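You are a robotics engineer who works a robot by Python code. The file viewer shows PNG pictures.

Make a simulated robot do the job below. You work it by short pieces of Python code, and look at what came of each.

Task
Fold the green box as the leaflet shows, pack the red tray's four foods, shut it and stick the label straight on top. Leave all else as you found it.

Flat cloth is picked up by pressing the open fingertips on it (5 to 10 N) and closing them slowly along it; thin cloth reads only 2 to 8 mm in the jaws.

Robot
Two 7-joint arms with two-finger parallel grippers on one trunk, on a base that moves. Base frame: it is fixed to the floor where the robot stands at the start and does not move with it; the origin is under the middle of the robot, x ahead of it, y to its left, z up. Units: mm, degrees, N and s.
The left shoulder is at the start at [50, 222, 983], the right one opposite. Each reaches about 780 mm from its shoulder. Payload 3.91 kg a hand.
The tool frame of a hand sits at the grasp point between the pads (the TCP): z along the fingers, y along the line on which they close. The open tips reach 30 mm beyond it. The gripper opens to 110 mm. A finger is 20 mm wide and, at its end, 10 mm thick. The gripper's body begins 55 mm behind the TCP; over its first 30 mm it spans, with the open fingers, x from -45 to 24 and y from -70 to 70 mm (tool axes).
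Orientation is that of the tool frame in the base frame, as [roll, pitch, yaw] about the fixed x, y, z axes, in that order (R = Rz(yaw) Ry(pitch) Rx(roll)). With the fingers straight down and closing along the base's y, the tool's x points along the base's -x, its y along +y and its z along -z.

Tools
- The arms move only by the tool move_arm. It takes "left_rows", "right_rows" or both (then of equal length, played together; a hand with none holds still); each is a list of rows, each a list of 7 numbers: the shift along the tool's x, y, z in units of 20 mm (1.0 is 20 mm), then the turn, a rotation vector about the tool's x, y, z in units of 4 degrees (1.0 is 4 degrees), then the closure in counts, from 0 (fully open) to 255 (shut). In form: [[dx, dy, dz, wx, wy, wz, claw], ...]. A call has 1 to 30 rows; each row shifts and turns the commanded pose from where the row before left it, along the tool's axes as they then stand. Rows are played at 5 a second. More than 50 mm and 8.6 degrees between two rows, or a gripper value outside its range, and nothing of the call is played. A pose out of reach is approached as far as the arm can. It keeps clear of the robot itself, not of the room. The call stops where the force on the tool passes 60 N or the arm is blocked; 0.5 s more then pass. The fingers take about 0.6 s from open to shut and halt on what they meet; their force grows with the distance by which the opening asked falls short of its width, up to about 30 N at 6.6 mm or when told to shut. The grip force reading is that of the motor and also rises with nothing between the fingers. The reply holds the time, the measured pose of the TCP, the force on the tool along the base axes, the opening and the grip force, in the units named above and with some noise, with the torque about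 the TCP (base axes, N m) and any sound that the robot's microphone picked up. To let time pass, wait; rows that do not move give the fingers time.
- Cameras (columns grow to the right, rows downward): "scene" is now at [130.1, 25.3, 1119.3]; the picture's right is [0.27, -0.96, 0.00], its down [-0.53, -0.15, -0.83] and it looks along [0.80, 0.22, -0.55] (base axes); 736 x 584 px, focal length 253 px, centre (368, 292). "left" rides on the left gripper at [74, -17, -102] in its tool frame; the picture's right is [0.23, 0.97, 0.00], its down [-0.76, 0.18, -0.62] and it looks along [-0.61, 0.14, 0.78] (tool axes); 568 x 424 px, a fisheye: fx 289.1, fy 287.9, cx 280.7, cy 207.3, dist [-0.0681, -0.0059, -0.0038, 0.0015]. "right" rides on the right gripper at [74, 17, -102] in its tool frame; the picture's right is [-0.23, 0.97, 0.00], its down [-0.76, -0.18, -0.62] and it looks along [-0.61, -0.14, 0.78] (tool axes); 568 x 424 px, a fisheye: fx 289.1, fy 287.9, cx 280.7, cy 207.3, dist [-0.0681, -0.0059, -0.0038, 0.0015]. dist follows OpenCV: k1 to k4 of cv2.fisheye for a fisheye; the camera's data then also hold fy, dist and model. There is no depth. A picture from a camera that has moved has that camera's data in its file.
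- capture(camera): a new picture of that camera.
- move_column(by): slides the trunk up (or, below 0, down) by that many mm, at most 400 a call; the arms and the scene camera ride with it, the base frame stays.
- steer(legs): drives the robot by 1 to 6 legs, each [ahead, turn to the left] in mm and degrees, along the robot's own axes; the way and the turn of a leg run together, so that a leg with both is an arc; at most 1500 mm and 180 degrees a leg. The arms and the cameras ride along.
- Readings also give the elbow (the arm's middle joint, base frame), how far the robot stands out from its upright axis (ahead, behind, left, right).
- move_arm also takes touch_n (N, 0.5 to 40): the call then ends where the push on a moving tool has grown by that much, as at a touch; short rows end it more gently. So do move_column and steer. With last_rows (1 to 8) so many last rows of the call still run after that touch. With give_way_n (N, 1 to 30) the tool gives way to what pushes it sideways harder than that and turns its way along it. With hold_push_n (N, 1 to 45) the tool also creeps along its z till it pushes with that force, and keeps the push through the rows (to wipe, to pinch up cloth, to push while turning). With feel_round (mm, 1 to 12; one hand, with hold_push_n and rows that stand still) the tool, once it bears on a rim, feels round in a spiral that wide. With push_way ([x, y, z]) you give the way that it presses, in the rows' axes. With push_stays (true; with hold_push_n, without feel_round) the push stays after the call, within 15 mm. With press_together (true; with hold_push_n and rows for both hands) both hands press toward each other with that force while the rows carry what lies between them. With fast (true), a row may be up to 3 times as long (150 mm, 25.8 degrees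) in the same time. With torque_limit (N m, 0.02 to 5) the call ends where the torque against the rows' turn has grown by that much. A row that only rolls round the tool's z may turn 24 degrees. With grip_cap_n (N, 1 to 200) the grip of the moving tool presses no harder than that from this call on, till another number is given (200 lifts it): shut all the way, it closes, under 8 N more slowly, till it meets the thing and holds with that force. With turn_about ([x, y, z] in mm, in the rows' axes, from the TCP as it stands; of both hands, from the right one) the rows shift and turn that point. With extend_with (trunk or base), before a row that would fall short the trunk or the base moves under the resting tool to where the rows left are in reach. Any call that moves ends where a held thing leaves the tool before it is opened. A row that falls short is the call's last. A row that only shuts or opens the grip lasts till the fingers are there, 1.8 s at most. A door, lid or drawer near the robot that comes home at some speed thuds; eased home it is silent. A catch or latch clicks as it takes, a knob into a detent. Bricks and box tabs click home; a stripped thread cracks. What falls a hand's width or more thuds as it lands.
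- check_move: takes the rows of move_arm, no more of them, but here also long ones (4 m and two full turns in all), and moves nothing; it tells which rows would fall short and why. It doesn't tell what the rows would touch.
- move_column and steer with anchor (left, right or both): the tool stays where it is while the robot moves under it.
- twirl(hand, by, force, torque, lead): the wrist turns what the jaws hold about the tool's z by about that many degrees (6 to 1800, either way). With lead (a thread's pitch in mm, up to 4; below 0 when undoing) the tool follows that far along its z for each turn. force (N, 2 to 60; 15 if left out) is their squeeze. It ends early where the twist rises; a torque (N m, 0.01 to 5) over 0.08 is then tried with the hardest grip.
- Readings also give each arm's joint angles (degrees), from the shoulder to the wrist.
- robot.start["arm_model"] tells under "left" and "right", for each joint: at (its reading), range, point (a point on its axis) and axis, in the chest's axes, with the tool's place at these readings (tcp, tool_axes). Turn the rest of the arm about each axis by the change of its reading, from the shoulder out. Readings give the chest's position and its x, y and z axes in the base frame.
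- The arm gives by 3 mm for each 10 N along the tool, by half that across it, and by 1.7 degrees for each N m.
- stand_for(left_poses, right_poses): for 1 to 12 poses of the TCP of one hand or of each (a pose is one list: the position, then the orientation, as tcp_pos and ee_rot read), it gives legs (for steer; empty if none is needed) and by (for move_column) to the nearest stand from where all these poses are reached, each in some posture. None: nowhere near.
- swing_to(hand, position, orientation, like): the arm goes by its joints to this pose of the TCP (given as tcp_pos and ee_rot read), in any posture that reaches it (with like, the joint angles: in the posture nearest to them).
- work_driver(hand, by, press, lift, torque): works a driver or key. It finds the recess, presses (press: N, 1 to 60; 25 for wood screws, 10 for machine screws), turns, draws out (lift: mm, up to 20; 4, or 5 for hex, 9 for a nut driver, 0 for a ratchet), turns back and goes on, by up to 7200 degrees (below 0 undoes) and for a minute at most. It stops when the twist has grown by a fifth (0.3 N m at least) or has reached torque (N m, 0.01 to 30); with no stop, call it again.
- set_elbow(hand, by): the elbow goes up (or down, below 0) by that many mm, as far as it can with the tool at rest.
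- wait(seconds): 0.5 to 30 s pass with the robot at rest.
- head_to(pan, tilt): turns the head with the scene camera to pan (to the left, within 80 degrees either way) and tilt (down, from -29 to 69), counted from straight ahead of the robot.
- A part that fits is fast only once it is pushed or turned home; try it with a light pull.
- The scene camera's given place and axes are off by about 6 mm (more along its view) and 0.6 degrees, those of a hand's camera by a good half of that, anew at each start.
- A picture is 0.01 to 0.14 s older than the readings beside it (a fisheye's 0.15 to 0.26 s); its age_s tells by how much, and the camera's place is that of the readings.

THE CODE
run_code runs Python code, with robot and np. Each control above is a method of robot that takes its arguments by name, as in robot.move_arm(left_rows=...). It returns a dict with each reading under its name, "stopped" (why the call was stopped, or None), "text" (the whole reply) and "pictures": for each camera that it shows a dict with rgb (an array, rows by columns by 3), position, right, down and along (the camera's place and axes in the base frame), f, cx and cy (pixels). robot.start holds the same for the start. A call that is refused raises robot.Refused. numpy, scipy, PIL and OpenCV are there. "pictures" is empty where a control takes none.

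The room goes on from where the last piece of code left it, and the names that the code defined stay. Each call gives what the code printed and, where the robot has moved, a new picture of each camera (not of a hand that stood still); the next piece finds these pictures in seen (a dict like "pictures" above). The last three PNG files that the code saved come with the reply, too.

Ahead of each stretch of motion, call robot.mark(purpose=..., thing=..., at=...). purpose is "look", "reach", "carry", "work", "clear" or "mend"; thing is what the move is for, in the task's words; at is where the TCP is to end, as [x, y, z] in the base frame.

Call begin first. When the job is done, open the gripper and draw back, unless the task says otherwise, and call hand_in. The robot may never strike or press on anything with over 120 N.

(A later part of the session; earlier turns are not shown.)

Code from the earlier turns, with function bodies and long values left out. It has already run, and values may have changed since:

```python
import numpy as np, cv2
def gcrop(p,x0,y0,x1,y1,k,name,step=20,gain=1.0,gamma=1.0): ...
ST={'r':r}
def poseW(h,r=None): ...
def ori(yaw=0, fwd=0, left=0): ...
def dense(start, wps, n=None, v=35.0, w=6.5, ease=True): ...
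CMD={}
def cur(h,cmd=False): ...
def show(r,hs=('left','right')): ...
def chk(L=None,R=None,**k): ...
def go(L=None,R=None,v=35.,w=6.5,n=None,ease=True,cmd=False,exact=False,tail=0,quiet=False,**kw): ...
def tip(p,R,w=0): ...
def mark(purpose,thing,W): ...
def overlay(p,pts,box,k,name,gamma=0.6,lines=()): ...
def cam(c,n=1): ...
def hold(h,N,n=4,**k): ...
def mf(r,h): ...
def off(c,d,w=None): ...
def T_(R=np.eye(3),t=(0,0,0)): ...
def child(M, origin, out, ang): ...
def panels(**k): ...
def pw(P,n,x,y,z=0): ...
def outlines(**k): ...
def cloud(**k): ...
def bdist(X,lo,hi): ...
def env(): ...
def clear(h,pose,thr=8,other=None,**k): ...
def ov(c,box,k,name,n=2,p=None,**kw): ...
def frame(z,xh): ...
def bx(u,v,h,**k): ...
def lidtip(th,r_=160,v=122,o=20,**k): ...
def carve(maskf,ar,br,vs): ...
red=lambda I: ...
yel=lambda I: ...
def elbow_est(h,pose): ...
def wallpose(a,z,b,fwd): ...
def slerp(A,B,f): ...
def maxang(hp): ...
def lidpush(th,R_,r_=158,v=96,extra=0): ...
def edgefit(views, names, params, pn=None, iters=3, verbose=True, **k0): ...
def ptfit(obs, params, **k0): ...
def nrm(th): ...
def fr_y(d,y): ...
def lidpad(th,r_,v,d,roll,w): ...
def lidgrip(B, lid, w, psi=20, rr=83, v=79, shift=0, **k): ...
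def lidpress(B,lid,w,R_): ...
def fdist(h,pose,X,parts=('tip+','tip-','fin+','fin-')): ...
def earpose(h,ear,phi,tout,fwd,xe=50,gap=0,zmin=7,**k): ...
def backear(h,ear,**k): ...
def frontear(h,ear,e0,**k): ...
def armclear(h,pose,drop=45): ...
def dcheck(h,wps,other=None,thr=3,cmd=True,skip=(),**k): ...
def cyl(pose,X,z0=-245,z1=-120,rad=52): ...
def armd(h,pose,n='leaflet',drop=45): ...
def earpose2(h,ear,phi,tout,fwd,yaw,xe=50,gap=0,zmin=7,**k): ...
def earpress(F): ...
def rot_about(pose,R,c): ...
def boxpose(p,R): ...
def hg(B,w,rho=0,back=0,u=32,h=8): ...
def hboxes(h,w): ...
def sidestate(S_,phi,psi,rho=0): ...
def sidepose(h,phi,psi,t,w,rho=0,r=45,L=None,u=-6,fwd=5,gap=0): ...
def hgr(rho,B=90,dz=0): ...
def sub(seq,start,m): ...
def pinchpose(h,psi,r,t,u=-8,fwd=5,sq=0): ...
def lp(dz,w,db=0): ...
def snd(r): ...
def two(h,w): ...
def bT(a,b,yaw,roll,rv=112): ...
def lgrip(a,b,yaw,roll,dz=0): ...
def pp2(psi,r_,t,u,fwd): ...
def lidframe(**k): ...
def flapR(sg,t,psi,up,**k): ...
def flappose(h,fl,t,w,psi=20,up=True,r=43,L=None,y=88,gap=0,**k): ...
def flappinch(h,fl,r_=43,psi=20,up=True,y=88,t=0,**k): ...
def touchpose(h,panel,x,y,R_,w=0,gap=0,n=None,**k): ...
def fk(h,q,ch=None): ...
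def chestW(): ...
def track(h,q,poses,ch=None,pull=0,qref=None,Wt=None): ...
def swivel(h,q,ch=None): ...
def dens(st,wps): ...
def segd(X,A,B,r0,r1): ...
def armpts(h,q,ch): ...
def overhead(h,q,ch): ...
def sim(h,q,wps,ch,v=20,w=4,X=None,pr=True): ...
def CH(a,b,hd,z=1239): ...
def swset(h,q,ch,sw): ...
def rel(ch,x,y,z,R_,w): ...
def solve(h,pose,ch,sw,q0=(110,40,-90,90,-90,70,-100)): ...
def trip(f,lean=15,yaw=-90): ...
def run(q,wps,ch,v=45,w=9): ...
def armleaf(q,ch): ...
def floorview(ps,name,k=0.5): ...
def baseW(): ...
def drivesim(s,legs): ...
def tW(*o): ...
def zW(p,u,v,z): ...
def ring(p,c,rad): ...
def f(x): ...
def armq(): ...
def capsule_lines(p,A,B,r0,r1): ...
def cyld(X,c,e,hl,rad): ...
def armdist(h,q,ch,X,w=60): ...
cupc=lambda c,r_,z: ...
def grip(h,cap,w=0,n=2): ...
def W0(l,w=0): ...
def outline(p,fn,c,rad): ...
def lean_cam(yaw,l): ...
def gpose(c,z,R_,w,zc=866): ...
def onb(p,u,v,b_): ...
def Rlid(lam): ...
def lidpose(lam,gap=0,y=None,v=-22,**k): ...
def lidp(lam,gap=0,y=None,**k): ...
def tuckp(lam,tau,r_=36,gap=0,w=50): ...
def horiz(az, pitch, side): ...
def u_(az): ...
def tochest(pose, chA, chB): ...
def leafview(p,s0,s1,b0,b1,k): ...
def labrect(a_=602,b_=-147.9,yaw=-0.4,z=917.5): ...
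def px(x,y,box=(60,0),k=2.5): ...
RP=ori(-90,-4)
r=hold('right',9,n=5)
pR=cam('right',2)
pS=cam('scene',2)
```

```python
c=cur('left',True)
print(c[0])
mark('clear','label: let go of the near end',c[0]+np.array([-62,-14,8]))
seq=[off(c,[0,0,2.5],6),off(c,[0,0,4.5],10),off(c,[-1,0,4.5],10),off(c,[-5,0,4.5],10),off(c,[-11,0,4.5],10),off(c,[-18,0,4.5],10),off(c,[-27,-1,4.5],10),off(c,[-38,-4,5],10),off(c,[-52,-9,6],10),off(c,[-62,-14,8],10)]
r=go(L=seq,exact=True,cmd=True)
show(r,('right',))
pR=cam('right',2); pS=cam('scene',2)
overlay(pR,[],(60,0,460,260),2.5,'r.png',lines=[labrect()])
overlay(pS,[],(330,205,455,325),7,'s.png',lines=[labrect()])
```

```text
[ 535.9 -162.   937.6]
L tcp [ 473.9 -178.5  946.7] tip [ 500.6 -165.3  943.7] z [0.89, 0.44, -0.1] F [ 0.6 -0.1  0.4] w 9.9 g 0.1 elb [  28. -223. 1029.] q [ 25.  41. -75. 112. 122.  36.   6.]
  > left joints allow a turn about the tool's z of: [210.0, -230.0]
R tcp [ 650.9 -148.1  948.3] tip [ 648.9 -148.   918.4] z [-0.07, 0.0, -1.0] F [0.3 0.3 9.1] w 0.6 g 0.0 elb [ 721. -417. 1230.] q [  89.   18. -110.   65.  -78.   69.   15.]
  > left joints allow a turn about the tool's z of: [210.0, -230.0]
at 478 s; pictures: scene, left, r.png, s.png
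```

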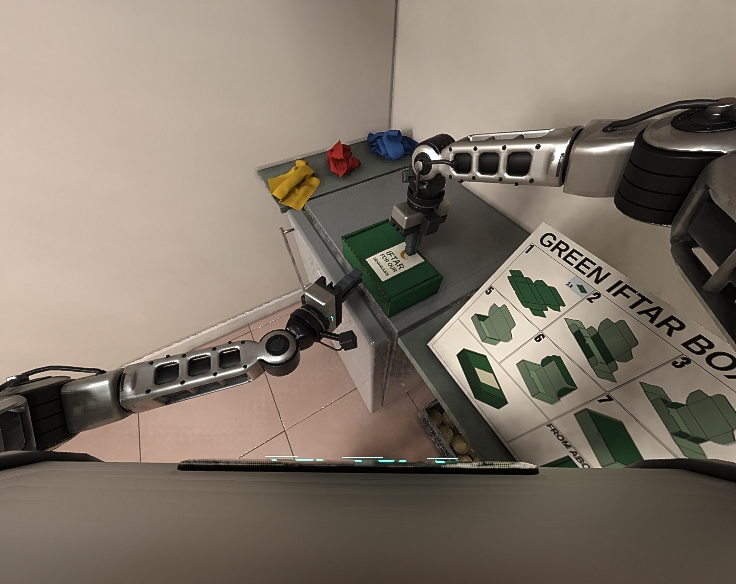

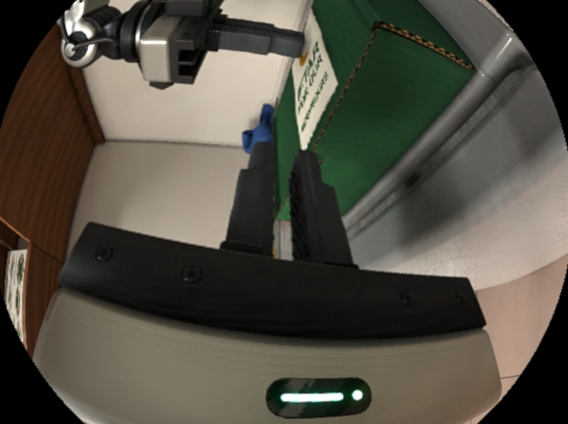

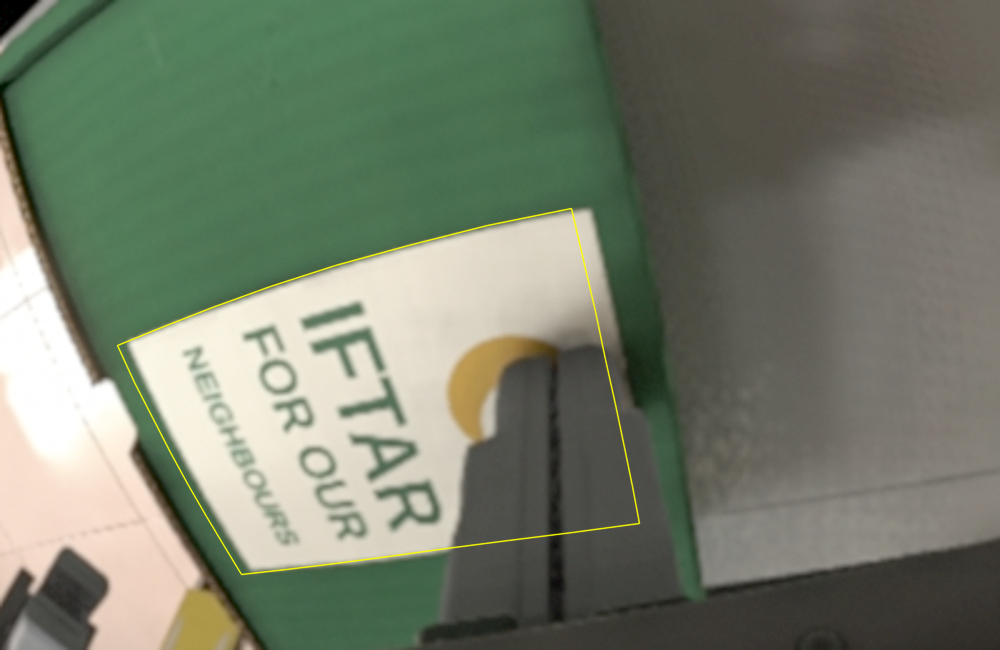

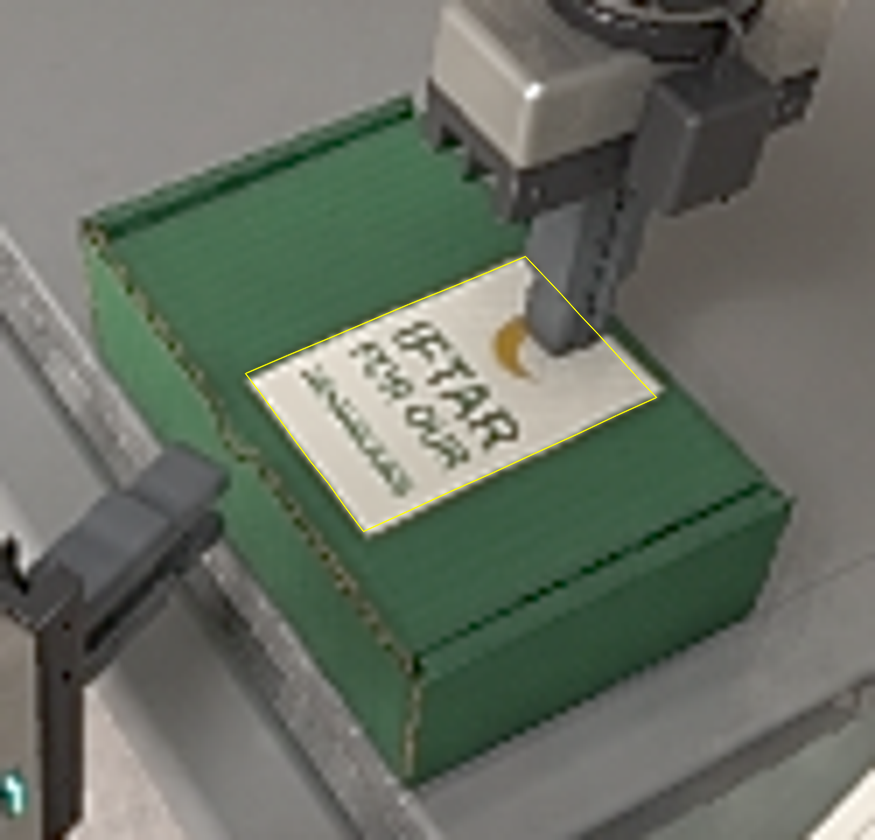

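```python
cL=cur('left',True)
Lend=off(cL,[-55,5,45],110)
RP0=ori(-90,-1)
print(chk(L=[Lend],R=[tip([557,-148.5,918],RP0,0)]))
```

```text
check(4): every row is in reach
every row is in reach
at 478 s; pictures: scene
```

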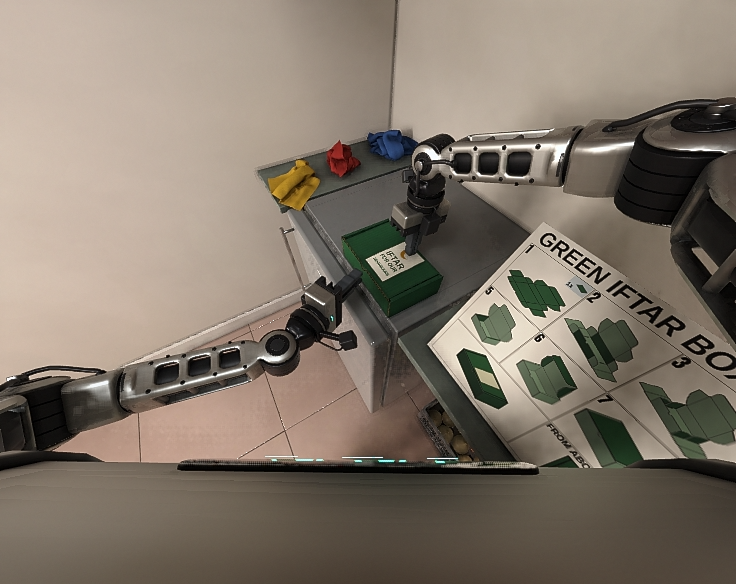

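```python
chQ=chestW()
qR=np.array(ST['r']['right_joint angles'],float); qL=np.array(ST['r']['left_joint angles'],float)
RP0=ori(-90,0)
_=sim('right',qR,[tip([a_,-148.5,916],RP0,0) for a_ in (628,610,592,574,557)]+[tip([560,-150,960],RP0,0),tip([570,-200,1040],RP0,110)],chQ)
_=sim('left',qL,[Lend],chQ)
print(CMD['right'][0]+30*CMD['right'][1][:,2])
```

```text
tip [ 628. -148.  916.] q [  90.   15. -113.   68.  -81.   69.   22.] sw 19 elb [ 710. -407. 1235.] min leaf arm/hand, over, X [ 47. 142. 154.] err 0
tip [ 610. -148.  916.] q [  90.   13. -113.   70.  -81.   69.   25.] sw 19 elb [ 704. -402. 1236.] min leaf arm/hand, over, X [ 59. 142. 154.] err 0
tip [ 592. -148.  916.] q [  91.   12. -113.   71.  -82.   69.   27.] sw 19 elb [ 698. -397. 1237.] min leaf arm/hand, over, X [ 63. 142. 154.] err 0
tip [ 574. -148.  916.] q [  91.   10. -113.   72.  -82.   69.   30.] sw 19 elb [ 692. -392. 1238.] min leaf arm/hand, over, X [ 65. 143. 154.] err 0
tip [ 557. -148.  916.] q [  91.    9. -113.   73.  -82.   69.   32.] sw 19 elb [ 684. -387. 1238.] min leaf arm/hand, over, X [ 68. 145. 154.] err 0
tip [ 560. -150.  960.] q [  95.   10. -110.   76.  -80.   73.   33.] sw 19 elb [ 692. -393. 1263.] min leaf arm/hand, over, X [ 76. 146. 133.] err 0
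tip [ 570. -200. 1040.] q [ 106.   21. -107.   92.  -76.   78.   38.] sw 18 elb [ 727. -436. 1313.] min leaf arm/hand, over, X [101. 121.  83.] err 0
tip [ 446. -158.  988.] q [ 25.  55. -73. 126. 126.  36.   6.] sw -16 elb [ -30. -217. 1074.] min leaf arm/hand, over, X [275. 173. 381.] err 0
[ 648.3 -147.7  920. ]
at 478 s; pictures: none, as the robot has not moved
```

```python
def hop(a_,L=None,up=8,down=3.5):
    p,R_=poseW('right'); t0=p+30*R_[:,2]
    Rm=slerp(R_,RP0,0.5) if False else RP0
    seq=[tip(t0+np.array([0,0,up*0.7]),R_,0),
         tip([t0[0]*0.6+a_*0.4,-148.3,t0[2]+up],Rm,0),
         tip([a_,-148.3,t0[2]+up],RP0,0),
         tip([a_,-148.3,t0[2]+down],RP0,0)]
    if L is not None:
        return go(L=dense(cur('left',True),[L],4,35,6.5,True),R=seq,exact=True,quiet=True)
    return go(R=seq,exact=True,quiet=True)
mark('work','label: press it down along its length',[628,-148.3,948])
r=hop(628,L=Lend); show(r)
r=hold('right',9,n=5); print(mf(r,'right'))
```

```text
L tcp [ 419.  -169.3  989.6] tip [ 445.8 -156.2  986.6] z [0.89, 0.44, -0.1] F [-0.1 -0.1 -0.1] w 110.2 g 0.1 elb [ -29. -216. 1073.] q [ 24.  55. -73. 125. 125.  36.   6.]
R tcp [ 626.4 -148.7  947. ] tip [ 626.2 -148.8  917. ] z [-0.01, -0.0, -1.0] F [ 0.9 -0.5  1.7] w 0.6 g 0.0 elb [ 712. -406. 1238.] q [  90.   15. -112.   69.  -81.   69.   22.]
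  > left joints allow a turn about the tool's z of: [210.0, -220.0]
  > right joints allow a turn about the tool's z of: [150.0, -190.0]
R tcp [ 626.3 -148.7  946.8] tip [ 626.2 -148.7  916.8] z [-0.0, -0.0, -1.0] F [ 0.3 -0.6  7.6] w 0.7 g 0.1 elb [ 712. -406. 1238.] q [  90.   15. -112.   69.  -81.   69.   22.]
  > right joints allow a turn about the tool's z of: [150.0, -190.0]
[ 0.1 -1.4  8. ]
at 482 s; pictures: scene, right, left
```

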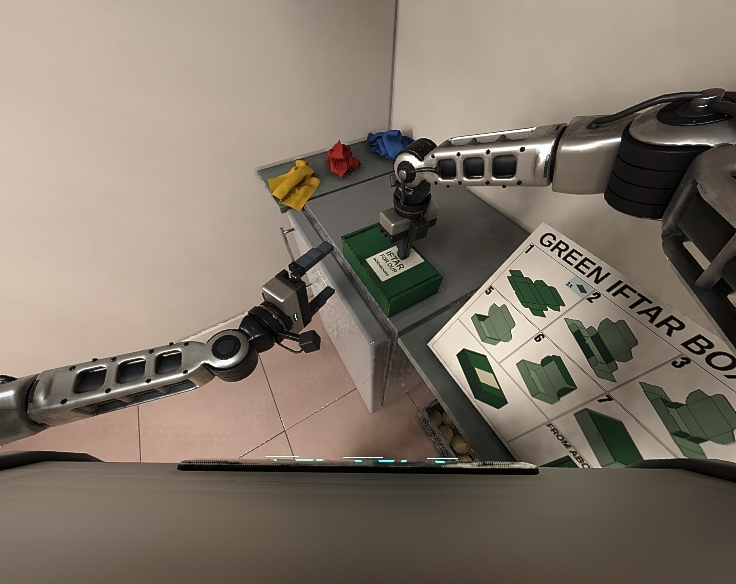

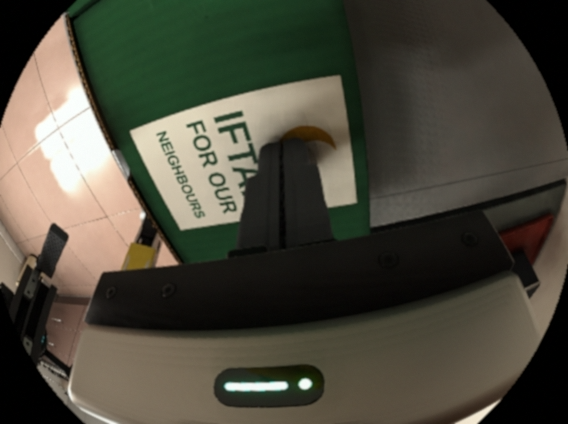

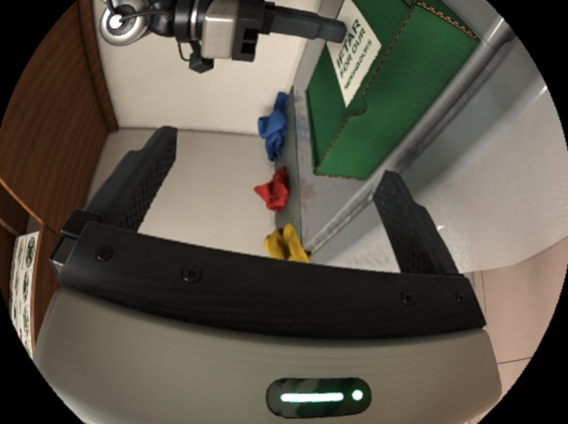

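```python
mark('work','label: press it down along its length',[559,-148.3,947])
for a_ in (610,593,576,560):
    r=hop(a_,up=9,down=3)
    if r.get('stopped'): show(r); break
    r=hold('right',9,n=5); print(mf(r,'right'))
    if r.get('stopped') or (poseW('right')[0][2]-30)<912: break
pR=cam('right',2); pS=cam('scene',2)
overlay(pR,[],(60,0,460,260),2.5,'r.png',lines=[labrect()])
overlay(pS,[],(330,205,455,325),7,'s.png',lines=[labrect()])
```

```text
R tcp [ 610.9 -149.5  946.1] tip [ 611.1 -149.6  916.1] z [0.01, -0.01, -1.0] F [ 0.7 -2.2  8.3] w 0.7 g 0.2 elb [ 703. -401. 1238.] q [  90.   13. -112.   70.  -82.   70.   24.]
  > right joints allow a turn about the tool's z of: [150.0, -190.0]
[ 0.2 -1.9  7.9]
R tcp [ 592.7 -148.   945.7] tip [ 592.7 -148.2  915.7] z [-0.0, -0.0, -1.0] F [ 0.8 -2.2  7.8] w 0.7 g 0.1 elb [ 701. -396. 1234.] q [  90.   12. -112.   71.  -82.   69.   27.]
  > right joints allow a turn about the tool's z of: [150.0, -200.0]
[ 0.4 -1.9  7.5]
R tcp [ 577.3 -148.1  945.7] tip [ 577.3 -147.9  915.7] z [0.0, 0.01, -1.0] F [ 0.1 -2.3  7. ] w 0.6 g 0.9 elb [ 693. -391. 1238.] q [  90.   11. -112.   72.  -83.   69.   30.]
  > right joints allow a turn about the tool's z of: [140.0, -200.0]
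[ 0.1 -1.5  7.6]
R tcp [ 559.9 -148.4  944.5] tip [ 559.8 -148.4  914.5] z [-0.0, -0.0, -1.0] F [ 0.2 -2.2  8. ] w 0.7 g 0.1 elb [ 689. -387. 1237.] q [  90.    9. -112.   72.  -83.   69.   32.]
  > right joints allow a turn about the tool's z of: [140.0, -200.0]
[ 0.6 -1.6  7.6]
at 491 s; pictures: scene, right, left, r.png, s.png
```

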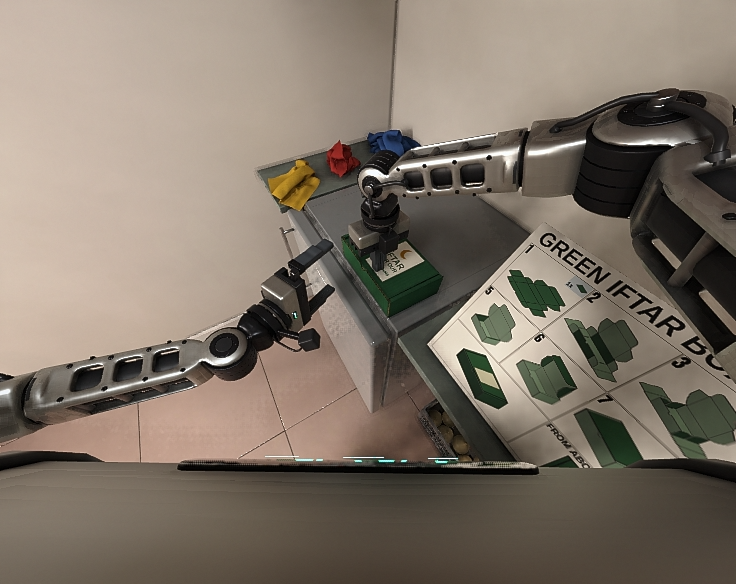

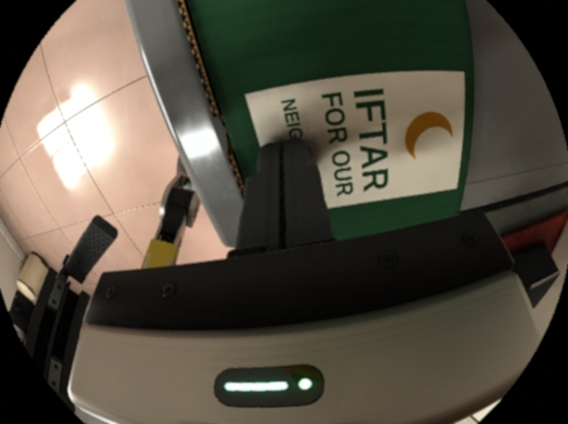

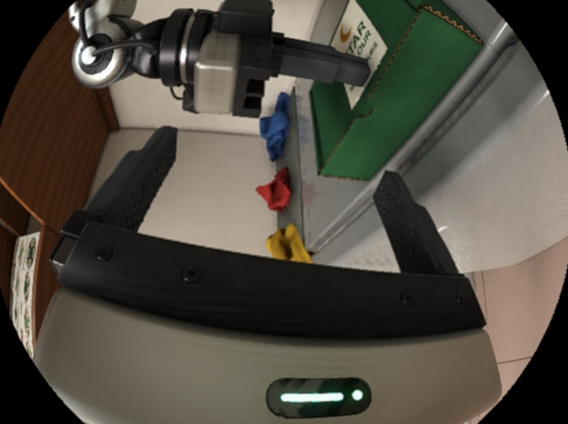

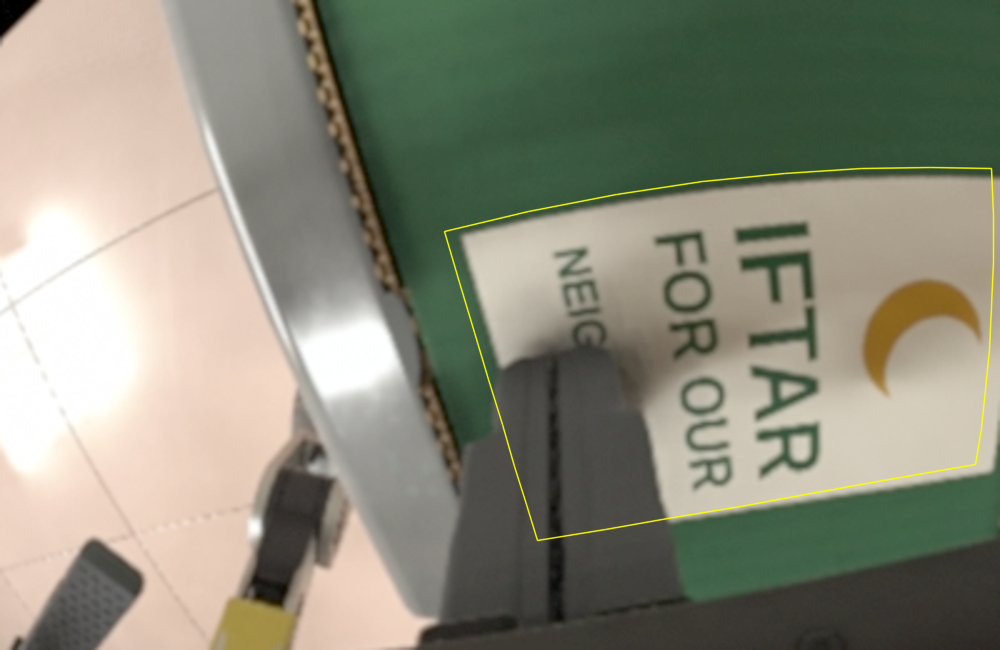

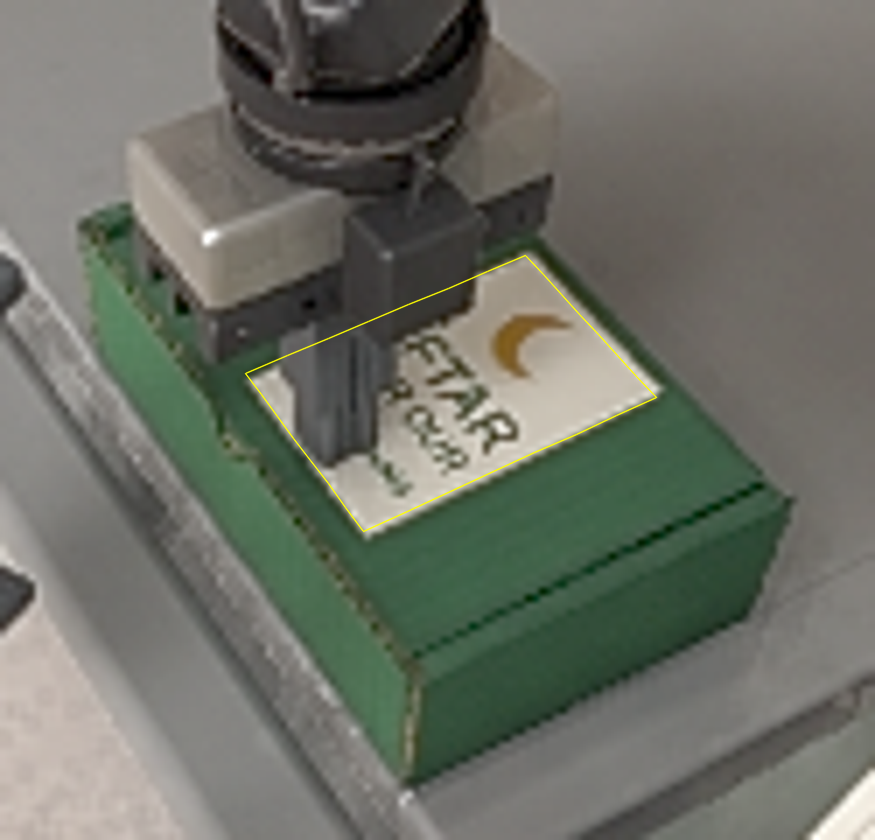

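```python
mark('work','label: press the band between the first two presses',[640,-148.3,947])
p,R_=poseW('right'); t0=p+30*R_[:,2]
seq=[tip(t0+np.array([0,0,7]),R_,0),tip([570,-148.3,927],RP0,0),tip([598,-148.3,929],RP0,0),tip([628,-148.3,928],RP0,0),tip([640,-148.3,925],RP0,0),tip([640,-148.3,921],RP0,0)]
r=go(R=seq,exact=True)
r=hold('right',9,n=6); print(mf(r,'right'))
```

```text
R tcp [ 639.4 -149.   947.8] tip [ 639.3 -149.1  917.8] z [-0.0, -0.0, -1.0] F [ 1.  -0.7  0.3] w 0.7 g 0.9 elb [ 714. -413. 1235.] q [  90.   16. -111.   68.  -82.   70.   20.]
  > right joints allow a turn about the tool's z of: [150.0, -190.0]
R tcp [ 639.3 -149.   947.6] tip [ 639.3 -149.1  917.6] z [-0.0, -0.0, -1.0] F [ 0.5 -2.4  7.7] w 0.7 g 0.2 elb [ 714. -413. 1235.] q [  90.   16. -111.   68.  -82.   70.   20.]
  > right joints allow a turn about the tool's z of: [150.0, -190.0]
[ 0.6 -2.1  7.9]
at 494 s; pictures: scene, right
```

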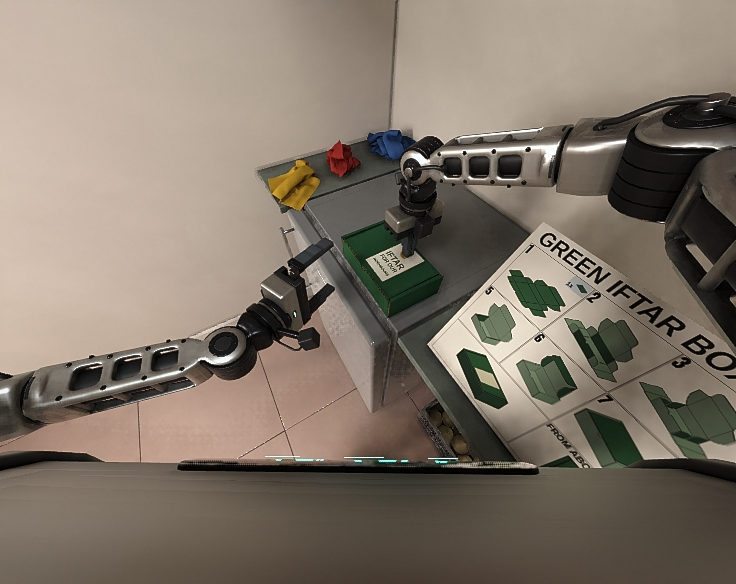

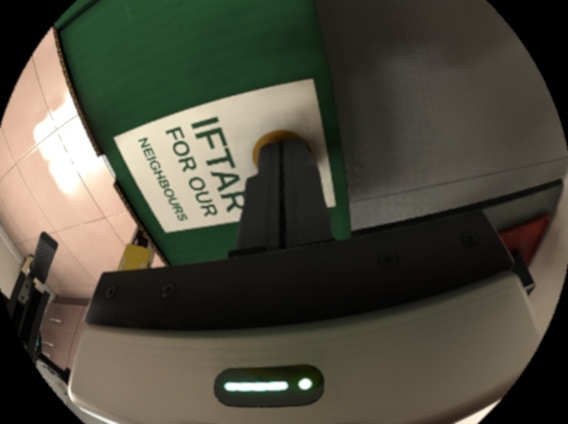

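```python
chQ=chestW(); qR=np.array(ST['r']['right_joint angles'],float)
wps=[tip([638,-150,950],RP0,0),tip([620,-180,1005],RP0,70),tip([595,-225,1040],RP0,110)]
_=sim('right',qR,wps,chQ)
t=chk(R=wps)
if 'every row' in t:
    mark('clear','green box: draw back from the label',wps[-1][0])
    r=go(R=wps,v=30,tail=1); show(r)
    pR=cam('right',3); pS=cam('scene',3); pL=cam('left',3)
    gcrop(pR,60,0,460,260,2.5,'r.png',gamma=0.6,step=0)
    gcrop(pS,330,205,455,325,7,'s.png',gamma=0.6,step=0)
    gcrop(pL,290,0,500,200,4.5,'l.png',gamma=0.6,step=0)
```

```text
tip [ 638. -150.  950.] q [  93.   17. -110.   70.  -80.   73.   21.] sw 18 elb [ 719. -415. 1251.] min leaf arm/hand, over, X [ 59. 141. 145.] err 0
tip [ 620. -180. 1005.] q [ 100.   22. -108.   84.  -79.   77.   28.] sw 17 elb [ 735. -438. 1286.] min leaf arm/hand, over, X [ 78. 113. 110.] err 0
tip [ 595. -225. 1040.] q [ 106.   28. -107.   98.  -77.   79.   37.] sw 17 elb [ 750. -463. 1311.] min leaf arm/hand, over, X [113.  88.  85.] err 0
check(6): every row is in reach
R tcp [ 595.5 -224.5 1066. ] tip [ 595.5 -224.3 1036. ] z [0.0, 0.01, -1.0] F [1. 0. 0.] w 109.5 g 0.0 elb [ 753. -463. 1308.] q [ 105.   28. -107.   99.  -79.   79.   37.]
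  > right joints allow a turn about the tool's z of: [150.0, -210.0]
L tcp [ 419.9 -169.9  998.6] tip [ 446.7 -156.7  995.5] z [0.89, 0.44, -0.1] F [ 0.4 -0.6  0. ] w 110.2 g 0.2 elb [ -27. -214. 1077.] q [ 25.  55. -73. 127. 127.  36.   4.]
R tcp [ 595.5 -224.5 1066. ] tip [ 595.5 -224.3 1036. ] z [0.0, 0.01, -1.0] F [1. 0. 0.] w 109.5 g 0.0 elb [ 753. -463. 1308.] q [ 105.   28. -107.   99.  -79.   79.   37.]
  > right joints allow a turn about the tool's z of: [150.0, -210.0]
at 496 s; pictures: scene, right, r.png, s.png, l.png
```

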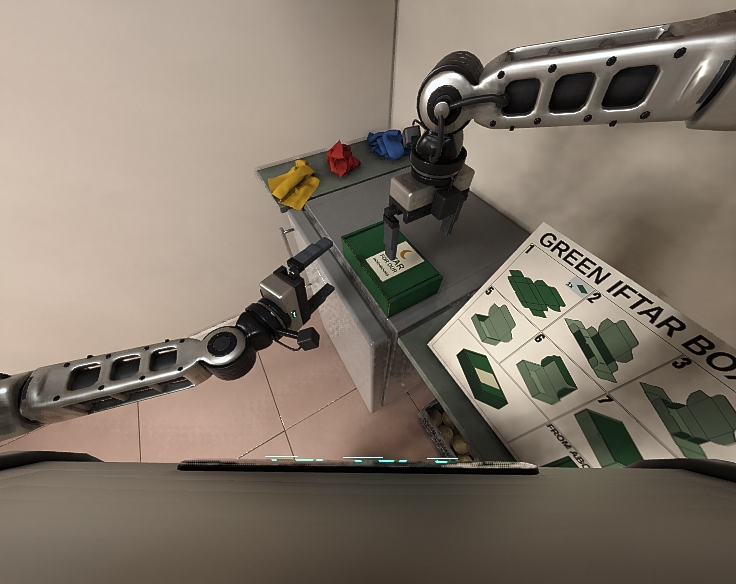

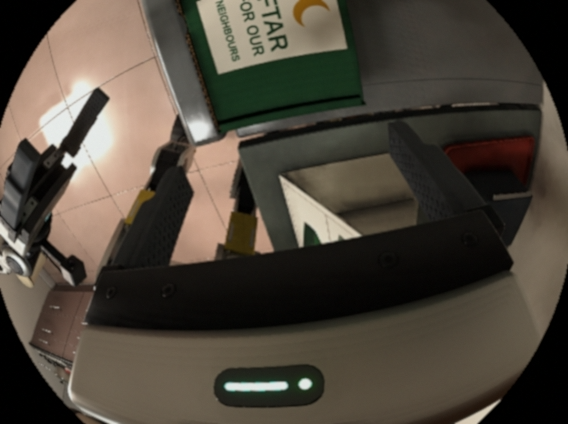

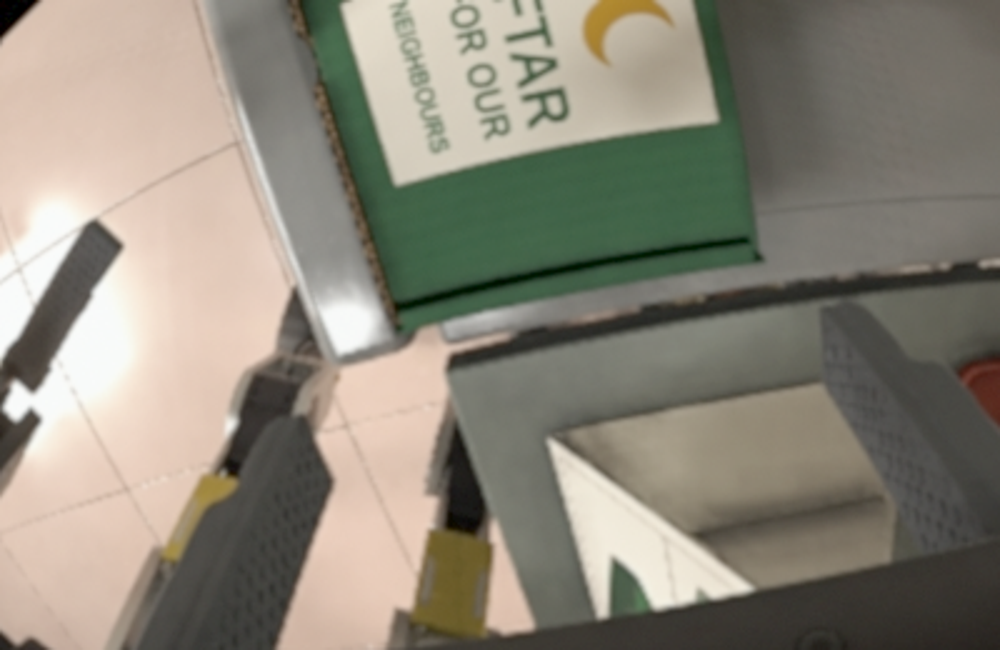

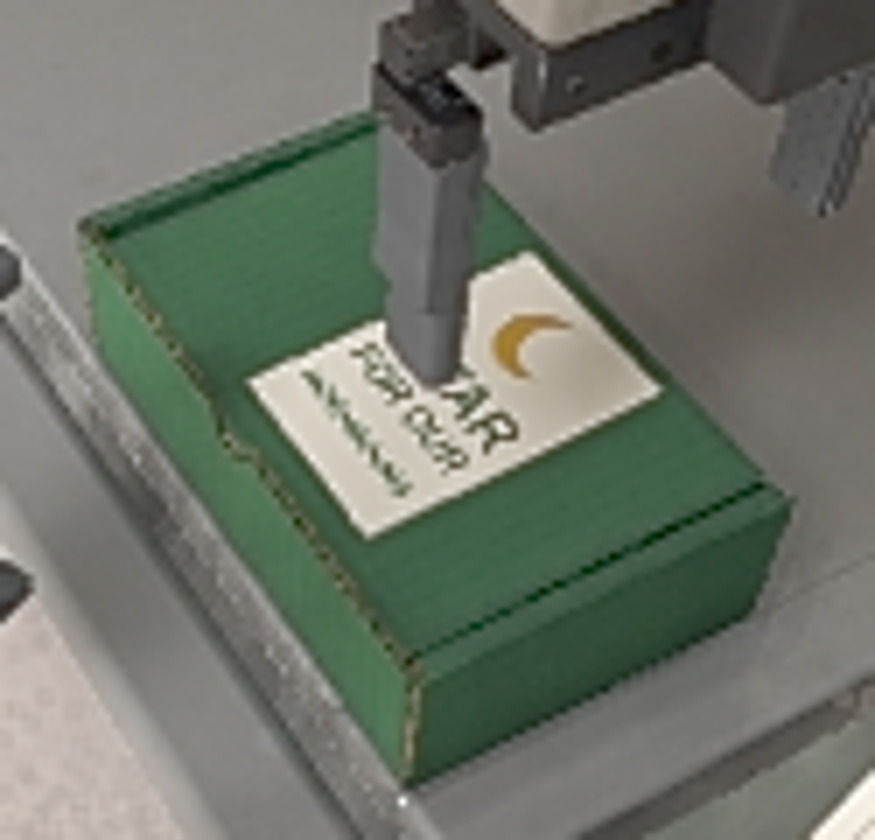

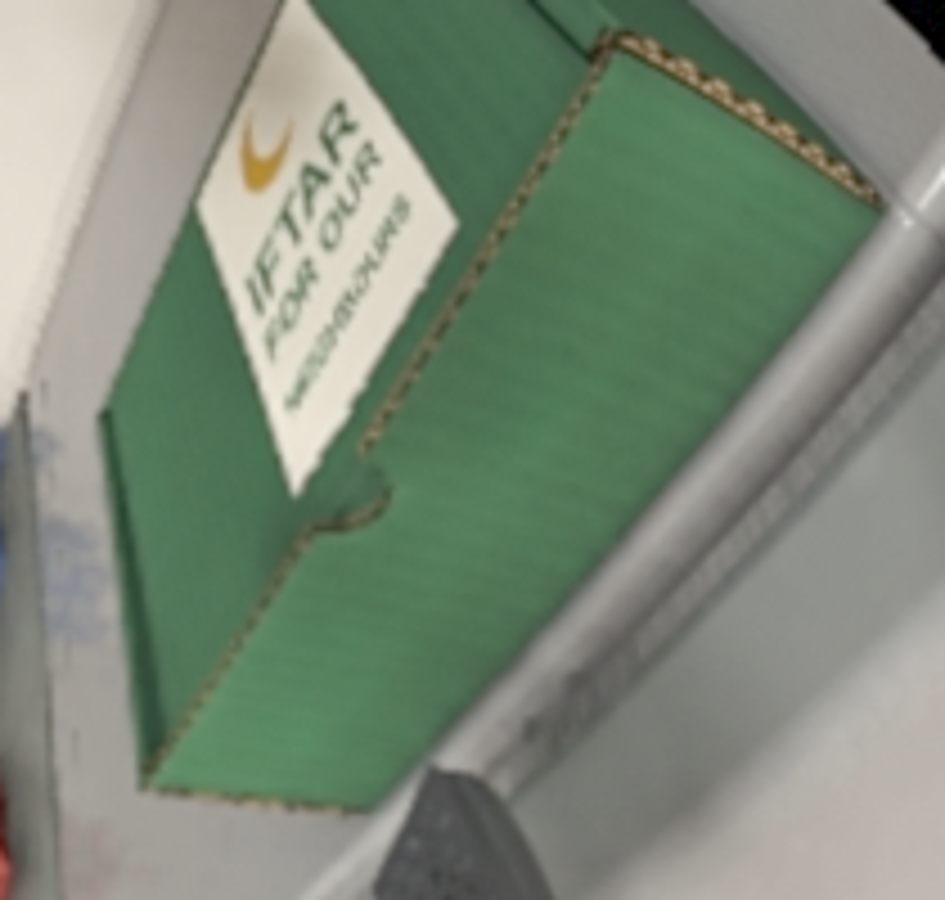

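```python
def pxs(x,y): return (330+x/7-0.5,205+y/7-0.5)
nl=zW(pS,*pxs(248,382),915); nr=zW(pS,*pxs(369,538),915); fl_=zW(pS,*pxs(531,252),917.5); fr_=zW(pS,*pxs(663,389),917.5)
bl=zW(pS,*pxs(86,223),918); br=zW(pS,*pxs(414,665),918); bb=zW(pS,*pxs(791,500),918)
ang=lambda A,B: np.degrees(np.arctan2(*(B-A)[[1,0]]))
print(nl,nr,fl_,fr_); print(bl,br,bb)
print('label long',ang(nl,fl_),ang(nr,fr_),'box side',ang(br,bb))
print('label short',ang(nr,nl),ang(fr_,fl_),'box front',ang(br,bl))
```

```text
[ 545.8 -111.2  915. ] [ 546.4 -187.7  915. ] [ 661.5 -109.4  917.5] [ 662.4 -185.   917.5]
[531.8 -17.5 918. ] [ 531.8 -236.7  918. ] [ 668.5 -243.5  918. ]
label long 0.891305823500163 1.3333679048345362 box side -2.8477718910318077
label short 90.44936944870798 90.68206039317263 box front 90.0
at 496 s; pictures: none, as the robot has not moved
```

Request:
hand_in()

```text
Handed in.
```

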